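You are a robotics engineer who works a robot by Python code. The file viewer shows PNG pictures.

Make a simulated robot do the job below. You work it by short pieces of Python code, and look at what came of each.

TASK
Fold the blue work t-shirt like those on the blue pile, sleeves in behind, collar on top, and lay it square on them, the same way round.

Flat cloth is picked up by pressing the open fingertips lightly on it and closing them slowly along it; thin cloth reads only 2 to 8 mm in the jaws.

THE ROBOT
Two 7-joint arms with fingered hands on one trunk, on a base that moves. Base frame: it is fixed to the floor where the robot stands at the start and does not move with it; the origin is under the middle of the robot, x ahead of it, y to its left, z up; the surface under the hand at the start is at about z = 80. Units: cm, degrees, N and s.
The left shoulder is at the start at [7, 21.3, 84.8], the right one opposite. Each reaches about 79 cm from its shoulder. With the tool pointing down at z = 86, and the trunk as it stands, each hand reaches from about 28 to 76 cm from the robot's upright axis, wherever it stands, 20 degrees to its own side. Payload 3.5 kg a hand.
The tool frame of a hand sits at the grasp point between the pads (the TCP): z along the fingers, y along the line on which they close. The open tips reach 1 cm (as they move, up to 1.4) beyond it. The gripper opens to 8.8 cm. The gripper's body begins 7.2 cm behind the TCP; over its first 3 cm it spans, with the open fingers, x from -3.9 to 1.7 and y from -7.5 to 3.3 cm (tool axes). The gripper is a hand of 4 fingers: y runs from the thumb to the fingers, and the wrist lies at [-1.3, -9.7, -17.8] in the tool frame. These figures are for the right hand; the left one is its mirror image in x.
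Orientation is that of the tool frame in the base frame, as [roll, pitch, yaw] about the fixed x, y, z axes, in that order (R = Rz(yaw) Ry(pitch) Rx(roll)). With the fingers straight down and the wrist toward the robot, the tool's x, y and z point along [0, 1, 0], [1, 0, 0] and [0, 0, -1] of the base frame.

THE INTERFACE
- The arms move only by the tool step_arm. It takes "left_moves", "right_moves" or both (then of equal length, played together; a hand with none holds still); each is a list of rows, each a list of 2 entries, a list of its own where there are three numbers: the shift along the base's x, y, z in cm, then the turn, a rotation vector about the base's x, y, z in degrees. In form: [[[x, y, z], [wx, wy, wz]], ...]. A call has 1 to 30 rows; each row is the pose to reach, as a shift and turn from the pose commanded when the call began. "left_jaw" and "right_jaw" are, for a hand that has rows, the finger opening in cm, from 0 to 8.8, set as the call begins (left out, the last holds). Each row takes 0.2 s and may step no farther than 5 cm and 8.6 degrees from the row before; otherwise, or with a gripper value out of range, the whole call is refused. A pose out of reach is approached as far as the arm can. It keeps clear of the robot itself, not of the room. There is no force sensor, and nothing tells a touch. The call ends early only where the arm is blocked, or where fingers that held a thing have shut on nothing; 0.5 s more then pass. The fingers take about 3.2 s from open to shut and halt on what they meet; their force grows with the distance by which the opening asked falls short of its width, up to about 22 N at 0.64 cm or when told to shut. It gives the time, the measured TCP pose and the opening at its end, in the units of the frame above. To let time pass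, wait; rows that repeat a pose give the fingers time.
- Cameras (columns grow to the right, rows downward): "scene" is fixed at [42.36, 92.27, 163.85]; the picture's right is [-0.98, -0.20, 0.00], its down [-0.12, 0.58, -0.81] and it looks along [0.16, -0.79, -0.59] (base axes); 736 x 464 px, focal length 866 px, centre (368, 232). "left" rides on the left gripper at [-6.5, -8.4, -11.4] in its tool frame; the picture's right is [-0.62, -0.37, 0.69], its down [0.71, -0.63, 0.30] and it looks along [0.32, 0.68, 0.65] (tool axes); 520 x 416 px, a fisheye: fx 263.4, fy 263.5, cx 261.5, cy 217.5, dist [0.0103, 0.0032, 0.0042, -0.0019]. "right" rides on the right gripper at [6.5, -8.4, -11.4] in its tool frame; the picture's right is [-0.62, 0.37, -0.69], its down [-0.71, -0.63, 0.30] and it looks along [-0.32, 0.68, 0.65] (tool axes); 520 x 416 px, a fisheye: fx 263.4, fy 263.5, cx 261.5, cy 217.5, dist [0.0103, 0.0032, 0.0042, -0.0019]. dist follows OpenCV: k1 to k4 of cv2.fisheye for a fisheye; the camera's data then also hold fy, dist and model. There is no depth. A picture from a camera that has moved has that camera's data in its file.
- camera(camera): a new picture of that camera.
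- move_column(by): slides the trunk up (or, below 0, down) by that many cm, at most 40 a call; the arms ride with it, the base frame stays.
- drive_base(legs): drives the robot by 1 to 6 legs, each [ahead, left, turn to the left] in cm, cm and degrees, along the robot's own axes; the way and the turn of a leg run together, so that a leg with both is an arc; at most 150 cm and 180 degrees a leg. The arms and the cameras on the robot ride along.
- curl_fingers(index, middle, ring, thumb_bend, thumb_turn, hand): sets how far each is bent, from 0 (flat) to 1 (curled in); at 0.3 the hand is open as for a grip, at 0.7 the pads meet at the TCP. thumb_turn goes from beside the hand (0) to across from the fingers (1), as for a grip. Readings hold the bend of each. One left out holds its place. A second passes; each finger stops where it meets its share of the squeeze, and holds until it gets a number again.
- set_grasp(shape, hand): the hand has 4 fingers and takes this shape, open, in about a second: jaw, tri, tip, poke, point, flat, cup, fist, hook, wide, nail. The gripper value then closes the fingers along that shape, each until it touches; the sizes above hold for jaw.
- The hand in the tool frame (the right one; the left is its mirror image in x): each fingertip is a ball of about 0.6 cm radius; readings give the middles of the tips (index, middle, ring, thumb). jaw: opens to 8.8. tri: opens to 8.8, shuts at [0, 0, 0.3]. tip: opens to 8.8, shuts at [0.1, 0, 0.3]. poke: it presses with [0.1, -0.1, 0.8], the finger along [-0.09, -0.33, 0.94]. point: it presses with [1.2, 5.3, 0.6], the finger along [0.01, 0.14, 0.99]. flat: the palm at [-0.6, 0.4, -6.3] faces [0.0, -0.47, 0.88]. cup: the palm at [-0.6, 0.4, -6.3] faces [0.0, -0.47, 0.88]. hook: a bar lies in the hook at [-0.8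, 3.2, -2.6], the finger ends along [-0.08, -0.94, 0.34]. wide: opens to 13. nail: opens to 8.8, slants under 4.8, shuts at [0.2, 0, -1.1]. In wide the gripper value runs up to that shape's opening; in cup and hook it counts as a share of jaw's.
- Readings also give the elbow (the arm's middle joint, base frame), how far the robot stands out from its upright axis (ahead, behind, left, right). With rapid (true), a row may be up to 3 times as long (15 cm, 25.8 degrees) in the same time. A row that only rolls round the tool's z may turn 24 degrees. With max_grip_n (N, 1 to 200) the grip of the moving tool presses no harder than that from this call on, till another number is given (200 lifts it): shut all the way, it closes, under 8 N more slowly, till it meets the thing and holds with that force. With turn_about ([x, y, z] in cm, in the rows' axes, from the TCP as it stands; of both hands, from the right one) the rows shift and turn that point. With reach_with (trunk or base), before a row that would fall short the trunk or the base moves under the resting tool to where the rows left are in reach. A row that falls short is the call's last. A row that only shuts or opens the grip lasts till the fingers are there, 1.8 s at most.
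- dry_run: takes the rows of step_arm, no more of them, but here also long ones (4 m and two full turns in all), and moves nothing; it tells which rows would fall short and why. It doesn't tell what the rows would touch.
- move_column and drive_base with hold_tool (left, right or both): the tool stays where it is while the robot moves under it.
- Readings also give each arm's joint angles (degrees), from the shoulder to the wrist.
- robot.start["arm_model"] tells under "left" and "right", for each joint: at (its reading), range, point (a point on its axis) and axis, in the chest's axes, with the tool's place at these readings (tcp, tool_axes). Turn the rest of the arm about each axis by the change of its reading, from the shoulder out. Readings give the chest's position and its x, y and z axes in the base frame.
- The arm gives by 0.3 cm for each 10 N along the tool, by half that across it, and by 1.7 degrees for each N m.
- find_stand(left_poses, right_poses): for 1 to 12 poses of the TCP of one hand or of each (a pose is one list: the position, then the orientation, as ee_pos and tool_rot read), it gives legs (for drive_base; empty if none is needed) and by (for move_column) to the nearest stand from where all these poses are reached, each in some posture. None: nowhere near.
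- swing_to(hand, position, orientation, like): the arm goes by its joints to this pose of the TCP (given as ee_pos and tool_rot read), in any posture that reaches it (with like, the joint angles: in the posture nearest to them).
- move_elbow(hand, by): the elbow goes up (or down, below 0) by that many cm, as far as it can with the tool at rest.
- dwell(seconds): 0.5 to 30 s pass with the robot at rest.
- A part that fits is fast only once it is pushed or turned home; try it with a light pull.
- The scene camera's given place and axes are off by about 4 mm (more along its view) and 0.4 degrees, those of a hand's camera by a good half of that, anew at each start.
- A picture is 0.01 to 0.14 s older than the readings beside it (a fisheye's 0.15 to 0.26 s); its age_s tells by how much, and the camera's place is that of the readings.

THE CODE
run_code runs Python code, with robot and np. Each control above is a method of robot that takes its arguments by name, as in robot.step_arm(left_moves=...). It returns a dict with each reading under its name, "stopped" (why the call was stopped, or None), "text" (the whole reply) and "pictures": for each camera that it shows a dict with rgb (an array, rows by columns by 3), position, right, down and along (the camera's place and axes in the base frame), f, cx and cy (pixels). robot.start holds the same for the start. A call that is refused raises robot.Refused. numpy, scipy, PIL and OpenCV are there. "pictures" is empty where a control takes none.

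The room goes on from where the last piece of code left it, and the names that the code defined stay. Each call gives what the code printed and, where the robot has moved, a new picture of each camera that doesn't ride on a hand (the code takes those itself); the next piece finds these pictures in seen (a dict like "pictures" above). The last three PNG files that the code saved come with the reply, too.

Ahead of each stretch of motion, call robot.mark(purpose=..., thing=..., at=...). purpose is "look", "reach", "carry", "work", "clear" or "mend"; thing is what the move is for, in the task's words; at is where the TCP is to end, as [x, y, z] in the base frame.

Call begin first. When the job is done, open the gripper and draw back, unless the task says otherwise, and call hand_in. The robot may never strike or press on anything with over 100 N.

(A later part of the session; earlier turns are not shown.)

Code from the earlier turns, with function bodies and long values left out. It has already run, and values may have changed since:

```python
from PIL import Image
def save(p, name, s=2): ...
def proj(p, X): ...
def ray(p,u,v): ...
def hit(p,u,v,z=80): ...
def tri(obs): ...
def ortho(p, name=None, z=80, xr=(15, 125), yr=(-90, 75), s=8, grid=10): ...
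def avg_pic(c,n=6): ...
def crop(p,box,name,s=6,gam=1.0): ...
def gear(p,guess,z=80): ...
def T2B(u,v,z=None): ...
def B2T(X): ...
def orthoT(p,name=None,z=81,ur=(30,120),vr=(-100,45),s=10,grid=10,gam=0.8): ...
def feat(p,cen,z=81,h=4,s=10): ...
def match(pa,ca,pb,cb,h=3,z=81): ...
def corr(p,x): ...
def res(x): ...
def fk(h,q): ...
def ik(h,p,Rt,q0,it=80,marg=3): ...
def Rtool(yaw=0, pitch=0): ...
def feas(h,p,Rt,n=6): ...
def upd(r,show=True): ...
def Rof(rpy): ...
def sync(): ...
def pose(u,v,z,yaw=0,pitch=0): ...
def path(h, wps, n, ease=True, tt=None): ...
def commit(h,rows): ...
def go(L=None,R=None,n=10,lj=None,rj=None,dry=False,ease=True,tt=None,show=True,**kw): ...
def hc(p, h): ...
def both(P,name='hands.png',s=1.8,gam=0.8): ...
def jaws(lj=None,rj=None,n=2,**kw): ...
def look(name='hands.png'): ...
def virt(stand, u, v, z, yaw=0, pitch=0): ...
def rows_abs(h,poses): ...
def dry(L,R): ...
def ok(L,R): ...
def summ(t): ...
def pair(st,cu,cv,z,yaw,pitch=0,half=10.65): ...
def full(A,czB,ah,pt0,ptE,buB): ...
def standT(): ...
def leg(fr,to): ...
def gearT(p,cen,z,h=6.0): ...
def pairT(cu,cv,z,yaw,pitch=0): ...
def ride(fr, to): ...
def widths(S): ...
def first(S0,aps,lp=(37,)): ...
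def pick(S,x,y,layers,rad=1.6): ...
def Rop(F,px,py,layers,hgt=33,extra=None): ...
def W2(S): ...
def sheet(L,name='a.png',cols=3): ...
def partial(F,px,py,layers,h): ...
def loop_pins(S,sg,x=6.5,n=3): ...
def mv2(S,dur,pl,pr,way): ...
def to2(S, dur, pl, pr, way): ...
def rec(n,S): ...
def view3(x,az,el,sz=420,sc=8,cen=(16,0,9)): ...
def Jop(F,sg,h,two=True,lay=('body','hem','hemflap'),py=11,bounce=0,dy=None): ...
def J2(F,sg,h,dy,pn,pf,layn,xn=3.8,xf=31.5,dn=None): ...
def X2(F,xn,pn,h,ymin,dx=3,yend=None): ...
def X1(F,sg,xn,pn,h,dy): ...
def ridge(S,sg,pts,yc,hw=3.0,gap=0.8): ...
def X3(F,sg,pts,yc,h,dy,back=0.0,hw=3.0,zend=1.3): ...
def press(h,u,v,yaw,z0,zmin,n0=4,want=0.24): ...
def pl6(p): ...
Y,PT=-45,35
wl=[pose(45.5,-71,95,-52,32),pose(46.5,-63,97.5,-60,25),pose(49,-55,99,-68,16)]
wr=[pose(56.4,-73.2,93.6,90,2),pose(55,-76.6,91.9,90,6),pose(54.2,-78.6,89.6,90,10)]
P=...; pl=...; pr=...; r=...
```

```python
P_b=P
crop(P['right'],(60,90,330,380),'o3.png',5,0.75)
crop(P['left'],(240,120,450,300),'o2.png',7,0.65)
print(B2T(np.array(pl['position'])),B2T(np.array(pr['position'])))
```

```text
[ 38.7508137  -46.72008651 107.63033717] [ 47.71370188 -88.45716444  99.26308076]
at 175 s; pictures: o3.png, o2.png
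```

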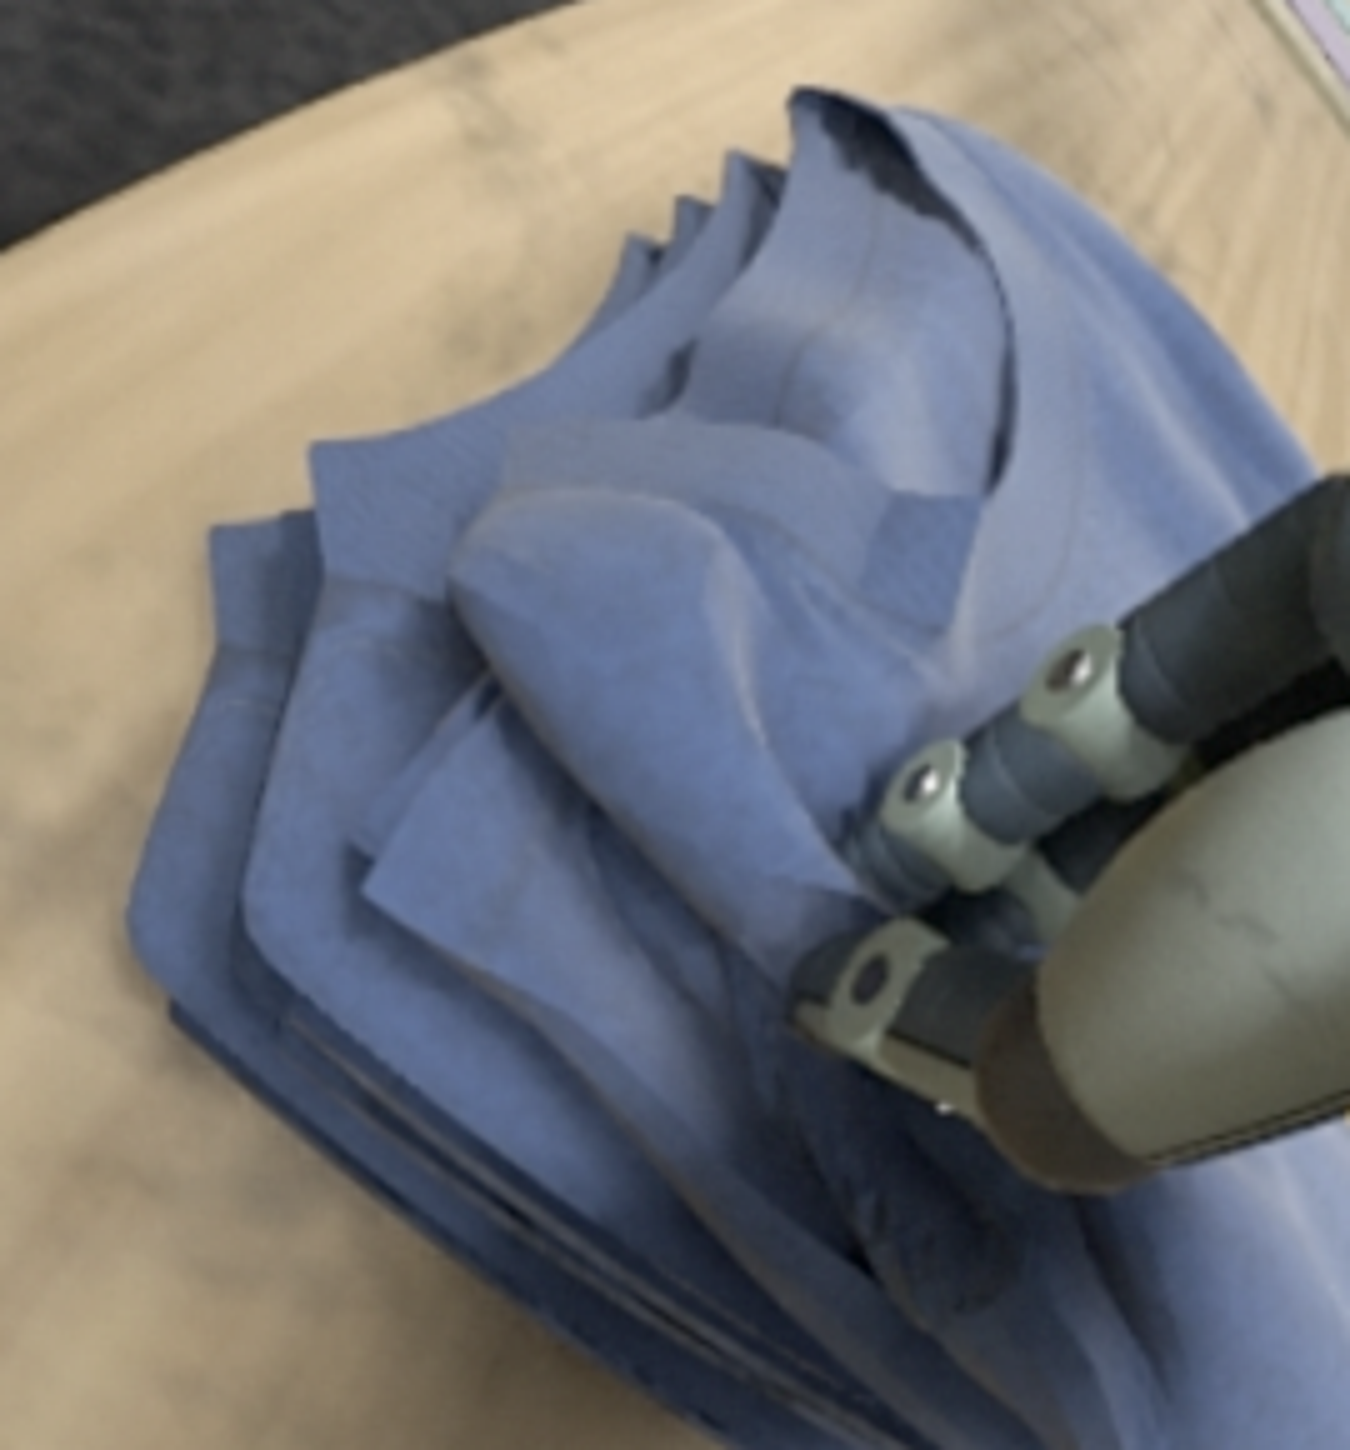

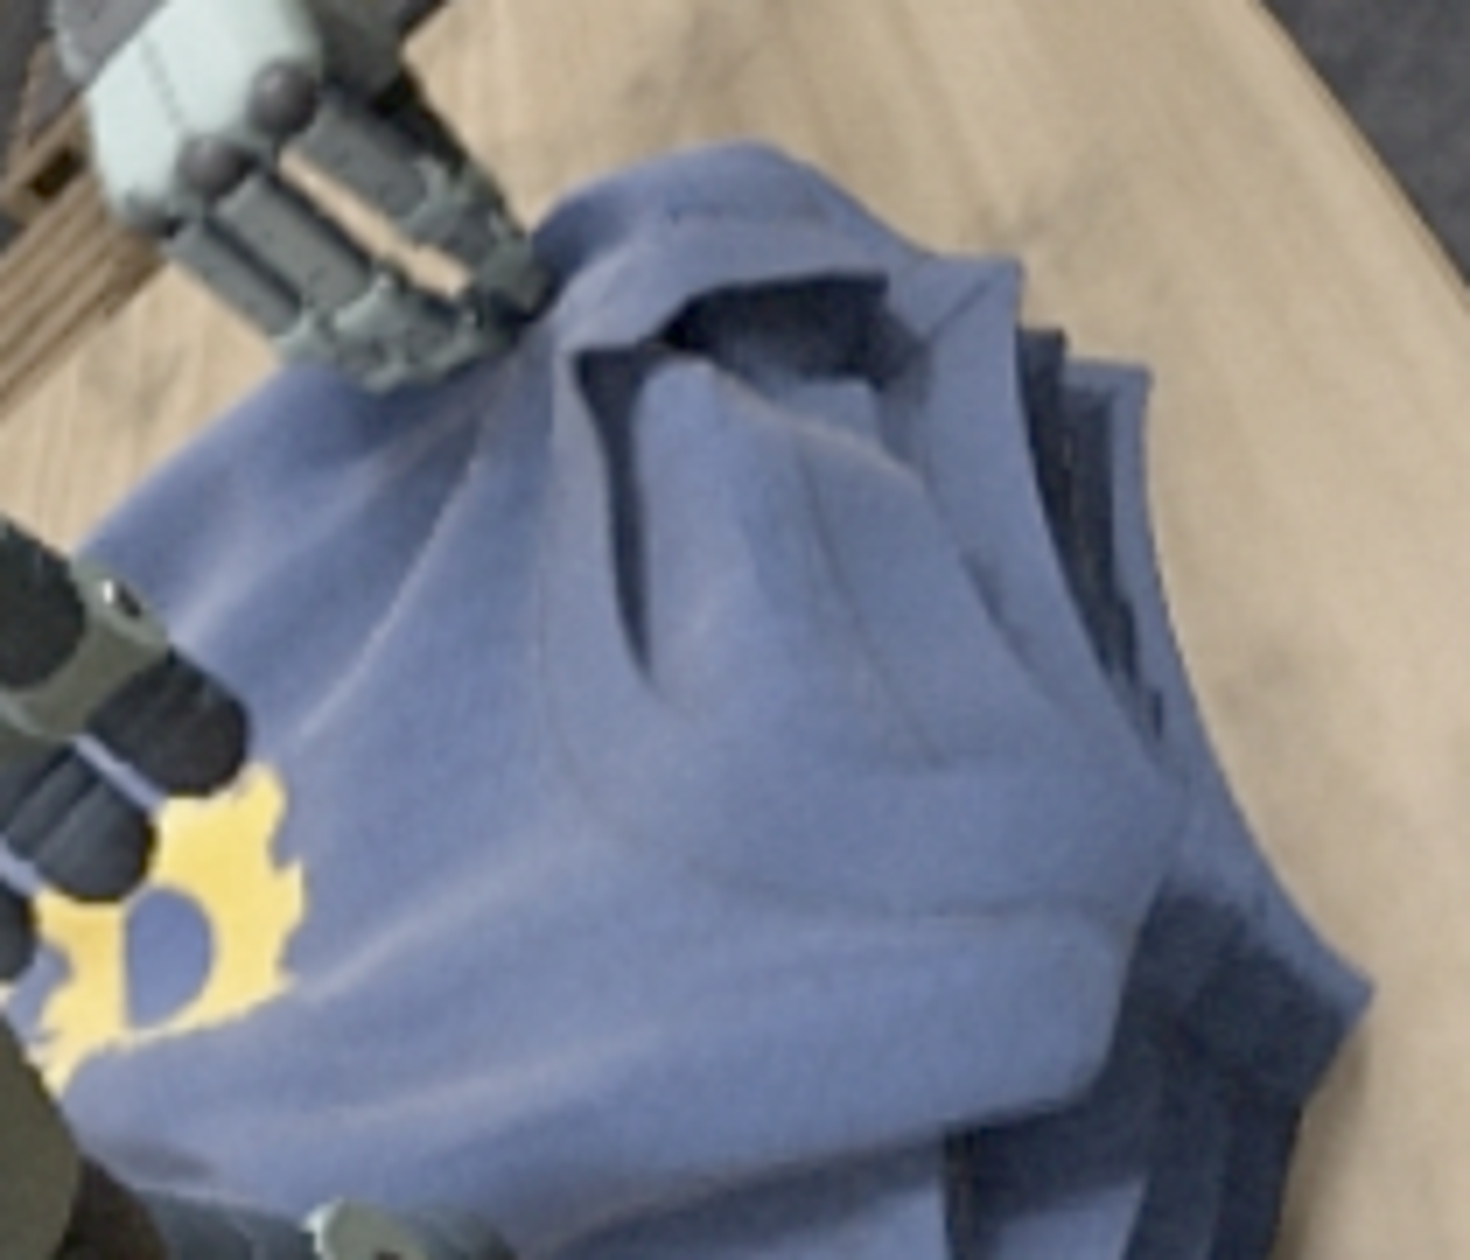

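```python
def T2(r_,l_):
    X,e=tri([(pr,60+r_[0]/5-0.4,90+r_[1]/5-0.4),(pl,240+l_[0]/7-0.43,120+l_[1]/7-0.43)]); return B2T(X).round(2),np.round(e,2)
print('pile tip R',T2((312,445),(1018,262)))
print('pile2 tip R',T2((212,528),(1062,332)))
print('band corner a',T2((510,430),(885,275)))
print('band corner b',T2((680,412),(885,275)))
print('band kink',T2((890,495),(650,340)),T2((890,495),(690,298)))
print('band kink2',T2((985,495),(570,352)))
print('left tip',T2((795,90),(1180,790)))
print('ridge end',T2((455,560),(770,150)))
```

```text
pile tip R (array([ 44.84, -76.22,  84.17]), array([0.42, 0.42]))
pile2 tip R (array([ 44.81, -76.7 ,  81.66]), array([0.05, 0.05]))
band corner a (array([ 46.78, -75.4 ,  86.48]), array([0.36, 0.36]))
band corner b (array([ 47.32, -74.11,  87.59]), array([1.25, 1.25]))
band kink (array([ 50.71, -74.2 ,  89.49]), array([0.49, 0.49])) (array([ 50.16, -74.65,  89.58]), array([0.97, 0.97]))
band kink2 (array([ 51.66, -73.9 ,  90.49]), array([0.32, 0.32]))
left tip (array([ 44.87, -61.8 ,  86.41]), array([0.37, 0.37]))
ridge end (array([ 47.57, -79.02,  88.07]), array([0.3, 0.3]))
at 175 s; pictures: none, as the robot has not moved
```

```python
w1=[pose(53.6,-79.3,88.8,90,8)]
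w2=[pose(53.4,-80.2,88.7,90,6),pose(53.3,-80.9,89.4,90,5),pose(53.3,-81.5,92,90,3),pose(54,-82,97,88,0)]
r=go(None,w1+w2,16,dry=True)
if 'every row is in reach' in r['text']:
    r=go(None,w1,3,ease=False,show=False)
    robot.mark(purpose='clear',thing='right shoulder of the blue work t-shirt',at=[float(x) for x in T2B(54,-82,97)])
    r=go(None,w2,14,rj=4.2,ease=False,tt=np.array([0,0.3,0.52,0.72,1]))
    P=look()
    pl=hc(P['left'],'left'); pr=hc(P['right'],'right')
    a=orthoT(pr,None,87.5,(38,88),(-95,-48),16,5)
    b=orthoT(pl,None,88,(38,88),(-95,-48),16,5)
    Image.fromarray(np.hstack([a,b])).save('o2.png')
    crop(P['scene'],(200,0,510,180),'sc.png',4,0.7)
```

```text
every row is in reach
right fingertips at the last pose, as now bent (base frame): [[70.4, -68.3, 96.8], [71.8, -68.0, 96.7], [73.1, -67.7, 96.9], [71.1, -69.4, 96.8]]
t 179.2 stopped None base [25.88, -66.06, 12.5] chest z 121.1
  left T [ 49.06 -55.    98.99] rot [163.7, -0.2, 34.8] w 4.44 q [139.3, 65.1, 18.2, 133.0, 6.7, -8.4, -99.8]
  right T [ 53.98 -81.96  96.99] rot [-179.9, -0.1, -169.2] w 4.23 q [124.9, 38.5, 35.4, 112.0, 14.5, -24.9, -100.1]
  err right [-0.02  0.04 -0.01] tips [[0.47, 2.65, 0.28], [-0.83, 2.71, 0.32], [-2.25, 2.68, -0.05], [0.04, -2.83, 0.24]] bend [0.51, 0.5, 0.51, 0.53, 1.0]
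at 179 s; pictures: scene, hands.png, o2.png, sc.png
```

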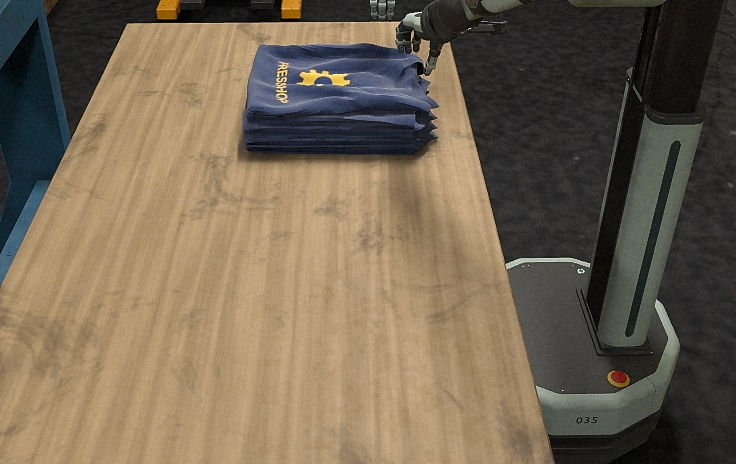

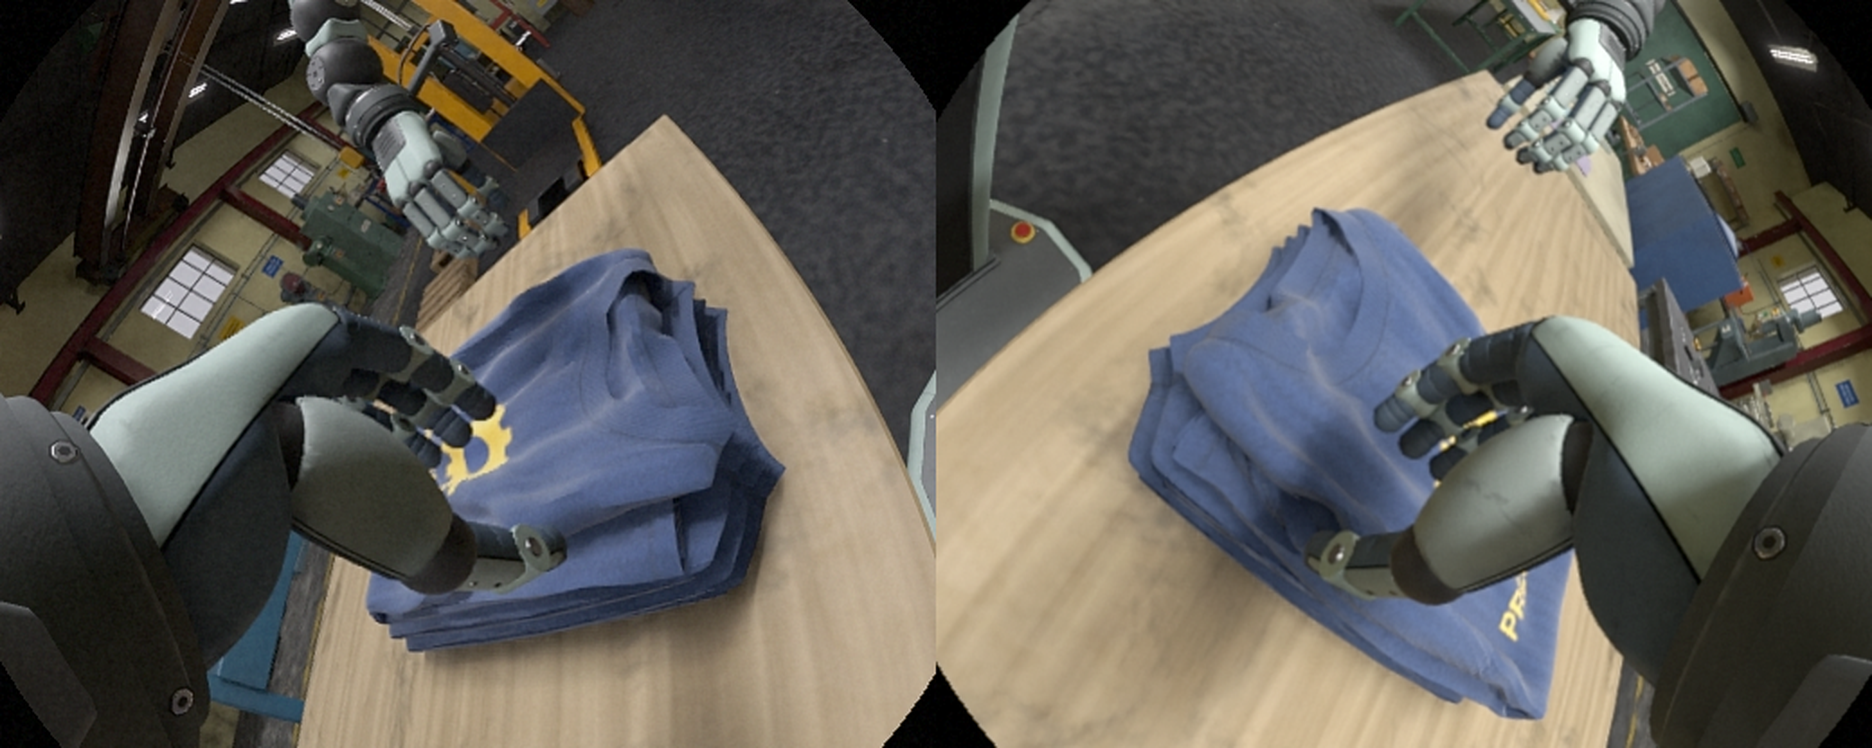

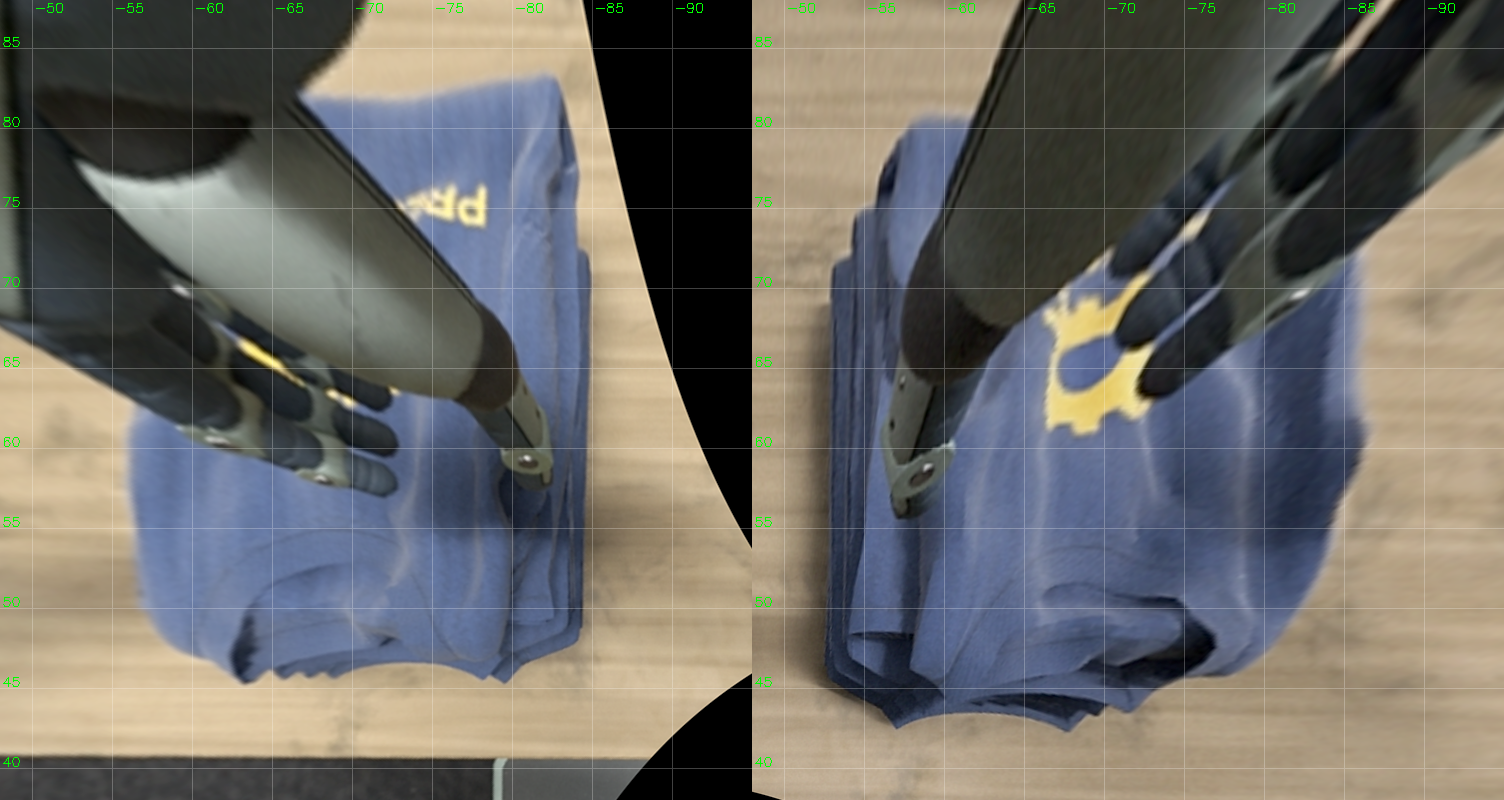

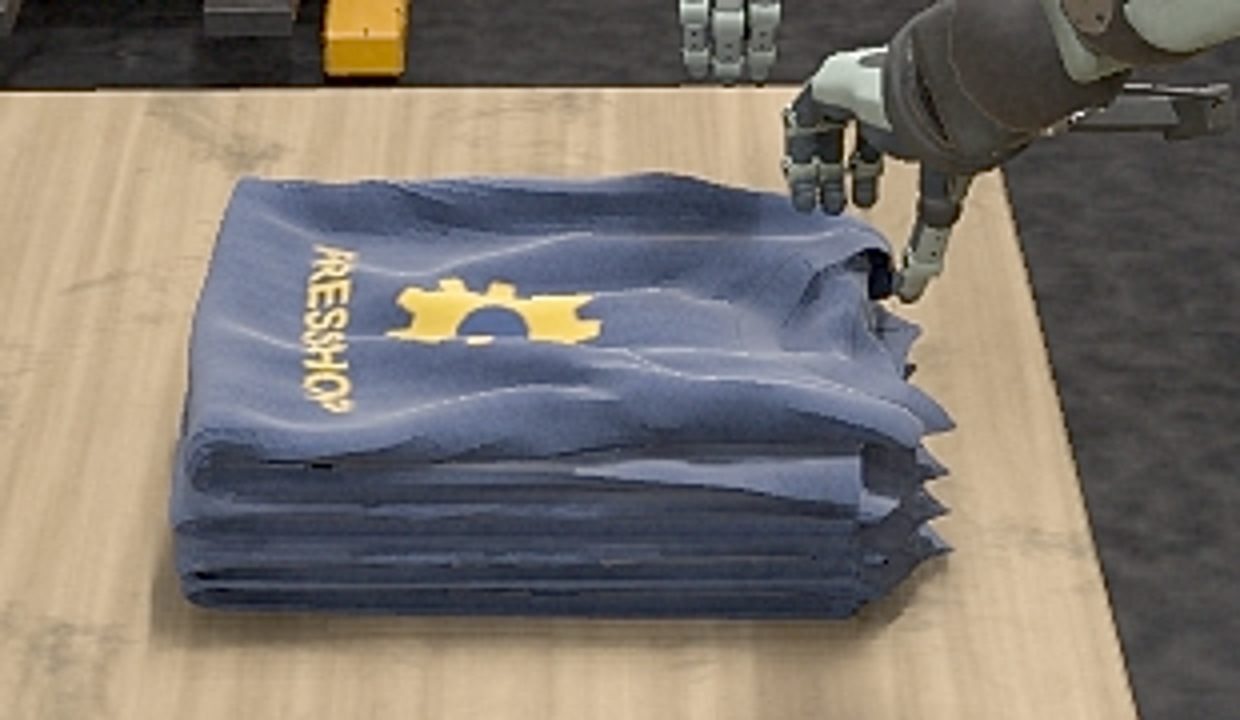

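```python
P_c=P
crop(P['right'],(90,100,360,410),'o3.png',5,0.75)
crop(P['left'],(190,120,450,370),'o2.png',6,0.65)
print(B2T(np.array(pl['position'])),B2T(np.array(pr['position'])))
```

```text
[ 38.75079077 -46.72008605 107.6702749 ] [ 47.28005478 -89.87652997 108.30262644]
at 179 s; pictures: o3.png, o2.png
```

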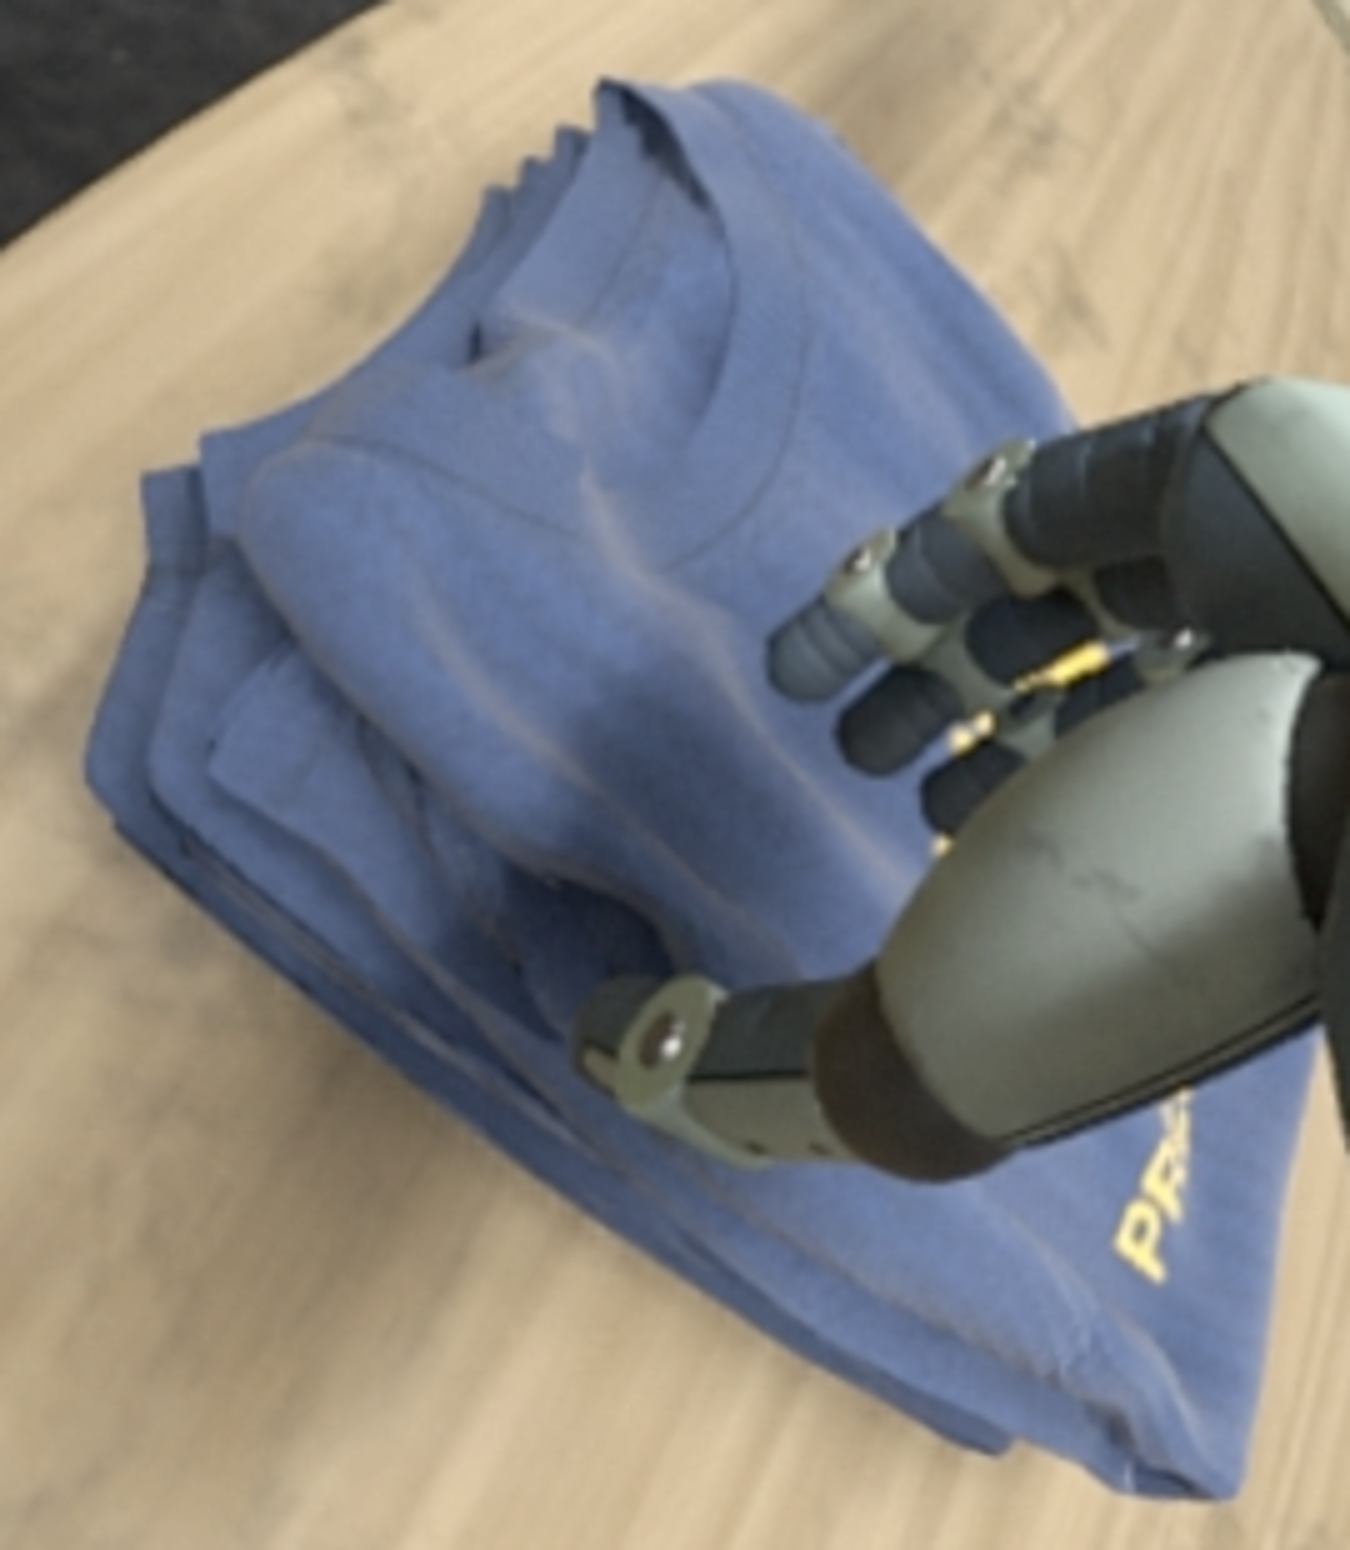

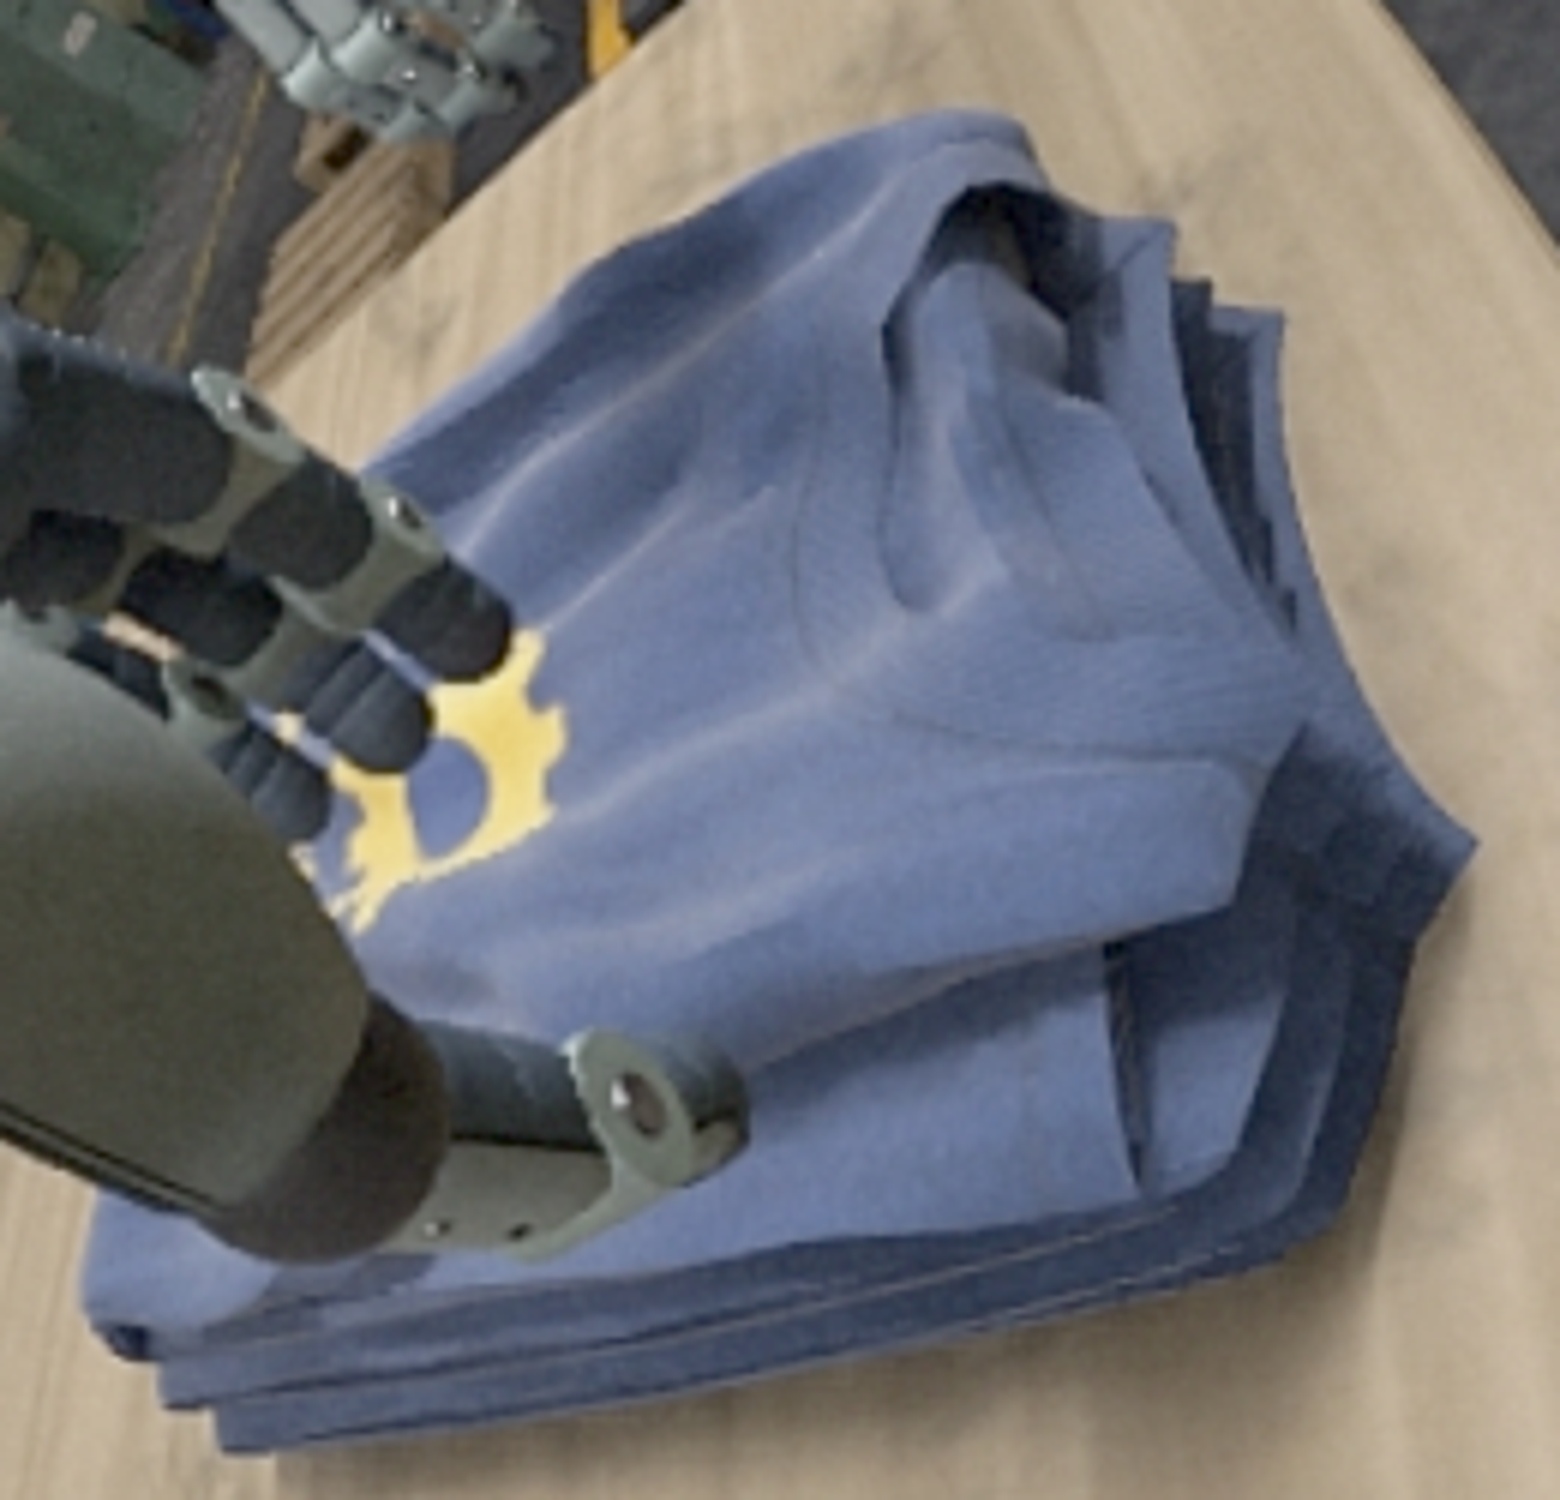

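```python
def atv(p,x,y,v):
    o=B2T(np.array(p['position'])); d=B2T(np.array(ray(p,x,y))); t=(v-o[1])/d[1]; return (o+t*d).round(2)
sc=P['scene']
for nm,(x,y) in dict(bump=(660,172),a=(520,178),b=(400,182),corner=(243,180),c=(760,192),d=(850,218)).items():
    print('scene',nm,[atv(sc,200+x/4-0.4,y/4-0.4,v) for v in(-78,-80,-82)])
for nm,(x,y) in dict(bump=(590,265),a=(480,370),c=(760,170),d=(930,110),e=(1010,118)).items():
    print('left',nm,[atv(pl,190+x/6-0.4,120+y/6-0.4,v) for v in(-77,-78.5,-80)])
for nm,(x,y) in dict(e1=(600,885),e2=(470,840),e3=(300,640),e4=(245,520),far=(1235,1495)).items():
    print('right',nm,[atv(pr,90+x/5-0.4,100+y/5-0.4,v) for v in(-80,-80.7,-81.4)])
for nm,(x,y) in dict(s1=(740,82),s2=(850,160),s3=(980,300),s4=(1070,420)).items():
    print('right Lridge',nm,[atv(pr,90+x/5-0.4,100+y/5-0.4,v) for v in(-59,-60.5,-62)])
def T2(r_,l_):
    X,e=tri([(pr,90+r_[0]/5-0.4,100+r_[1]/5-0.4),(pl,190+l_[0]/6-0.42,120+l_[1]/6-0.42)]); return B2T(X).round(2),np.round(e,2)
print('kink',T2((585,470),(882,335)))
print('back band wave',T2((510,315),(1065,395)))
print('left tip',T2((600,80),(1312,690)))
print('pile tip',T2((203,437),(1175,222)))
```

```text
scene bump [array([ 58.2 , -78.  ,  92.25]), array([ 58.16, -80.  ,  91.35]), array([ 58.11, -82.  ,  90.45])]
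scene a [array([ 65.08, -78.  ,  91.97]), array([ 65.12, -80.  ,  91.07]), array([ 65.16, -82.  ,  90.16])]
scene b [array([ 70.97, -78.  ,  91.79]), array([ 71.09, -80.  ,  90.89]), array([ 71.2 , -82.  ,  89.98])]
scene corner [array([ 78.65, -78.  ,  91.94]), array([ 78.86, -80.  ,  91.04]), array([ 79.08, -82.  ,  90.13])]
scene c [array([ 53.26, -78.  ,  91.16]), array([ 53.16, -80.  ,  90.25]), array([ 53.05, -82.  ,  89.33])]
scene d [array([ 48.77, -78.  ,  89.75]), array([ 48.6 , -80.  ,  88.82]), array([ 48.44, -82.  ,  87.89])]
left bump [array([ 55.38, -77.  ,  92.59]), array([ 56.2 , -78.5 ,  91.84]), array([ 57.03, -80.  ,  91.09])]
left a [array([ 59.69, -77.  ,  92.34]), array([ 60.72, -78.5 ,  91.59]), array([ 61.76, -80.  ,  90.83])]
left c [array([ 50.72, -77.  ,  91.67]), array([ 51.32, -78.5 ,  90.88]), array([ 51.91, -80.  ,  90.08])]
left d [array([ 46.92, -77.  ,  90.16]), array([ 47.32, -78.5 ,  89.3 ]), array([ 47.73, -80.  ,  88.43])]
left e [array([ 45.72, -77.  ,  88.74]), array([ 46.07, -78.5 ,  87.81]), array([ 46.41, -80.  ,  86.87])]
right e1 [array([ 55.79, -80.  ,  88.98]), array([ 55.19, -80.7 ,  90.35]), array([ 54.59, -81.4 ,  91.72])]
right e2 [array([ 54.02, -80.  ,  86.87]), array([ 53.55, -80.7 ,  88.39]), array([ 53.07, -81.4 ,  89.91])]
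right e3 [array([ 49.19, -80.  ,  88.22]), array([ 49.05, -80.7 ,  89.64]), array([ 48.92, -81.4 ,  91.06])]
right e4 [array([ 47.16, -80.  ,  89.88]), array([ 47.17, -80.7 ,  91.18]), array([ 47.18, -81.4 ,  92.49])]
right far [array([ 96.48, -80.  ,  79.71]), array([ 93.  , -80.7 ,  81.74]), array([ 89.51, -81.4 ,  83.76])]
right Lridge s1 [array([ 47.69, -59.  ,  87.69]), array([ 47.67, -60.5 ,  88.69]), array([ 47.65, -62.  ,  89.69])]
right Lridge s2 [array([ 51.28, -59.  ,  88.76]), array([ 51.09, -60.5 ,  89.71]), array([ 50.89, -62.  ,  90.66])]
right Lridge s3 [array([ 56.66, -59.  ,  89.12]), array([ 56.21, -60.5 ,  90.05]), array([ 55.75, -62.  ,  90.98])]
right Lridge s4 [array([ 61.23, -59.  ,  88.96]), array([ 60.55, -60.5 ,  89.9 ]), array([ 59.87, -62.  ,  90.84])]
kink (array([ 50.77, -73.48,  88.61]), array([0.42, 0.42]))
back band wave (array([ 47.69, -70.46,  86.85]), array([0.37, 0.37]))
left tip (array([ 44.91, -61.76,  86.18]), array([0.27, 0.27]))
pile tip (array([ 44.84, -76.36,  84.14]), array([0.48, 0.48]))
at 179 s; pictures: none, as the robot has not moved
```

```python
wr=[pose(57,-86,97.5,88,3),pose(61,-90,97.5,88,8)]
r=go(None,wr,9,dry=True)
if 'every row is in reach' in r['text']:
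    robot.mark(purpose='clear',thing='blue work t-shirt',at=[float(x) for x in T2B(61,-90,97.5)])
    r=go(None,wr,9,rj=8)
    P=look()
    pl=hc(P['left'],'left'); pr=hc(P['right'],'right')
    a=orthoT(pr,None,88,(38,88),(-95,-48),16,5)
    Image.fromarray(a).save('o2.png')
    crop(P['right'],(90,100,430,416),'o3.png',5,0.7)
    print(B2T(np.array(pr['position'])))
```

```text
every row is in reach
right fingertips at the last pose, as now bent (base frame): [[78.4, -71.6, 97.6], [79.8, -71.4, 97.6], [81.2, -71.2, 97.9], [80.0, -76.9, 96.8]]
t 181.5 stopped None base [25.88, -66.06, 12.5] chest z 121.1
  left T [ 49.09 -55.03  98.99] rot [163.8, -0.2, 34.8] w 4.44 q [139.4, 65.1, 18.2, 133.1, 6.7, -8.4, -99.8]
  right T [ 61.01 -89.94  97.5 ] rot [172.0, 0.2, -169.0] w 7.86 q [119.2, 43.5, 32.2, 89.4, 7.5, -46.9, -109.3]
  err right [0.01 0.06 0.  ] tips [[0.55, 4.6, 0.29], [-0.84, 4.64, 0.36], [-2.25, 4.63, -0.06], [-0.02, -4.7, 0.15]] bend [0.34, 0.34, 0.34, 0.35, 0.98]
   
[ 54.20785211 -99.40882604 107.55338225]
at 181 s; pictures: scene, hands.png, o2.png, o3.png
```

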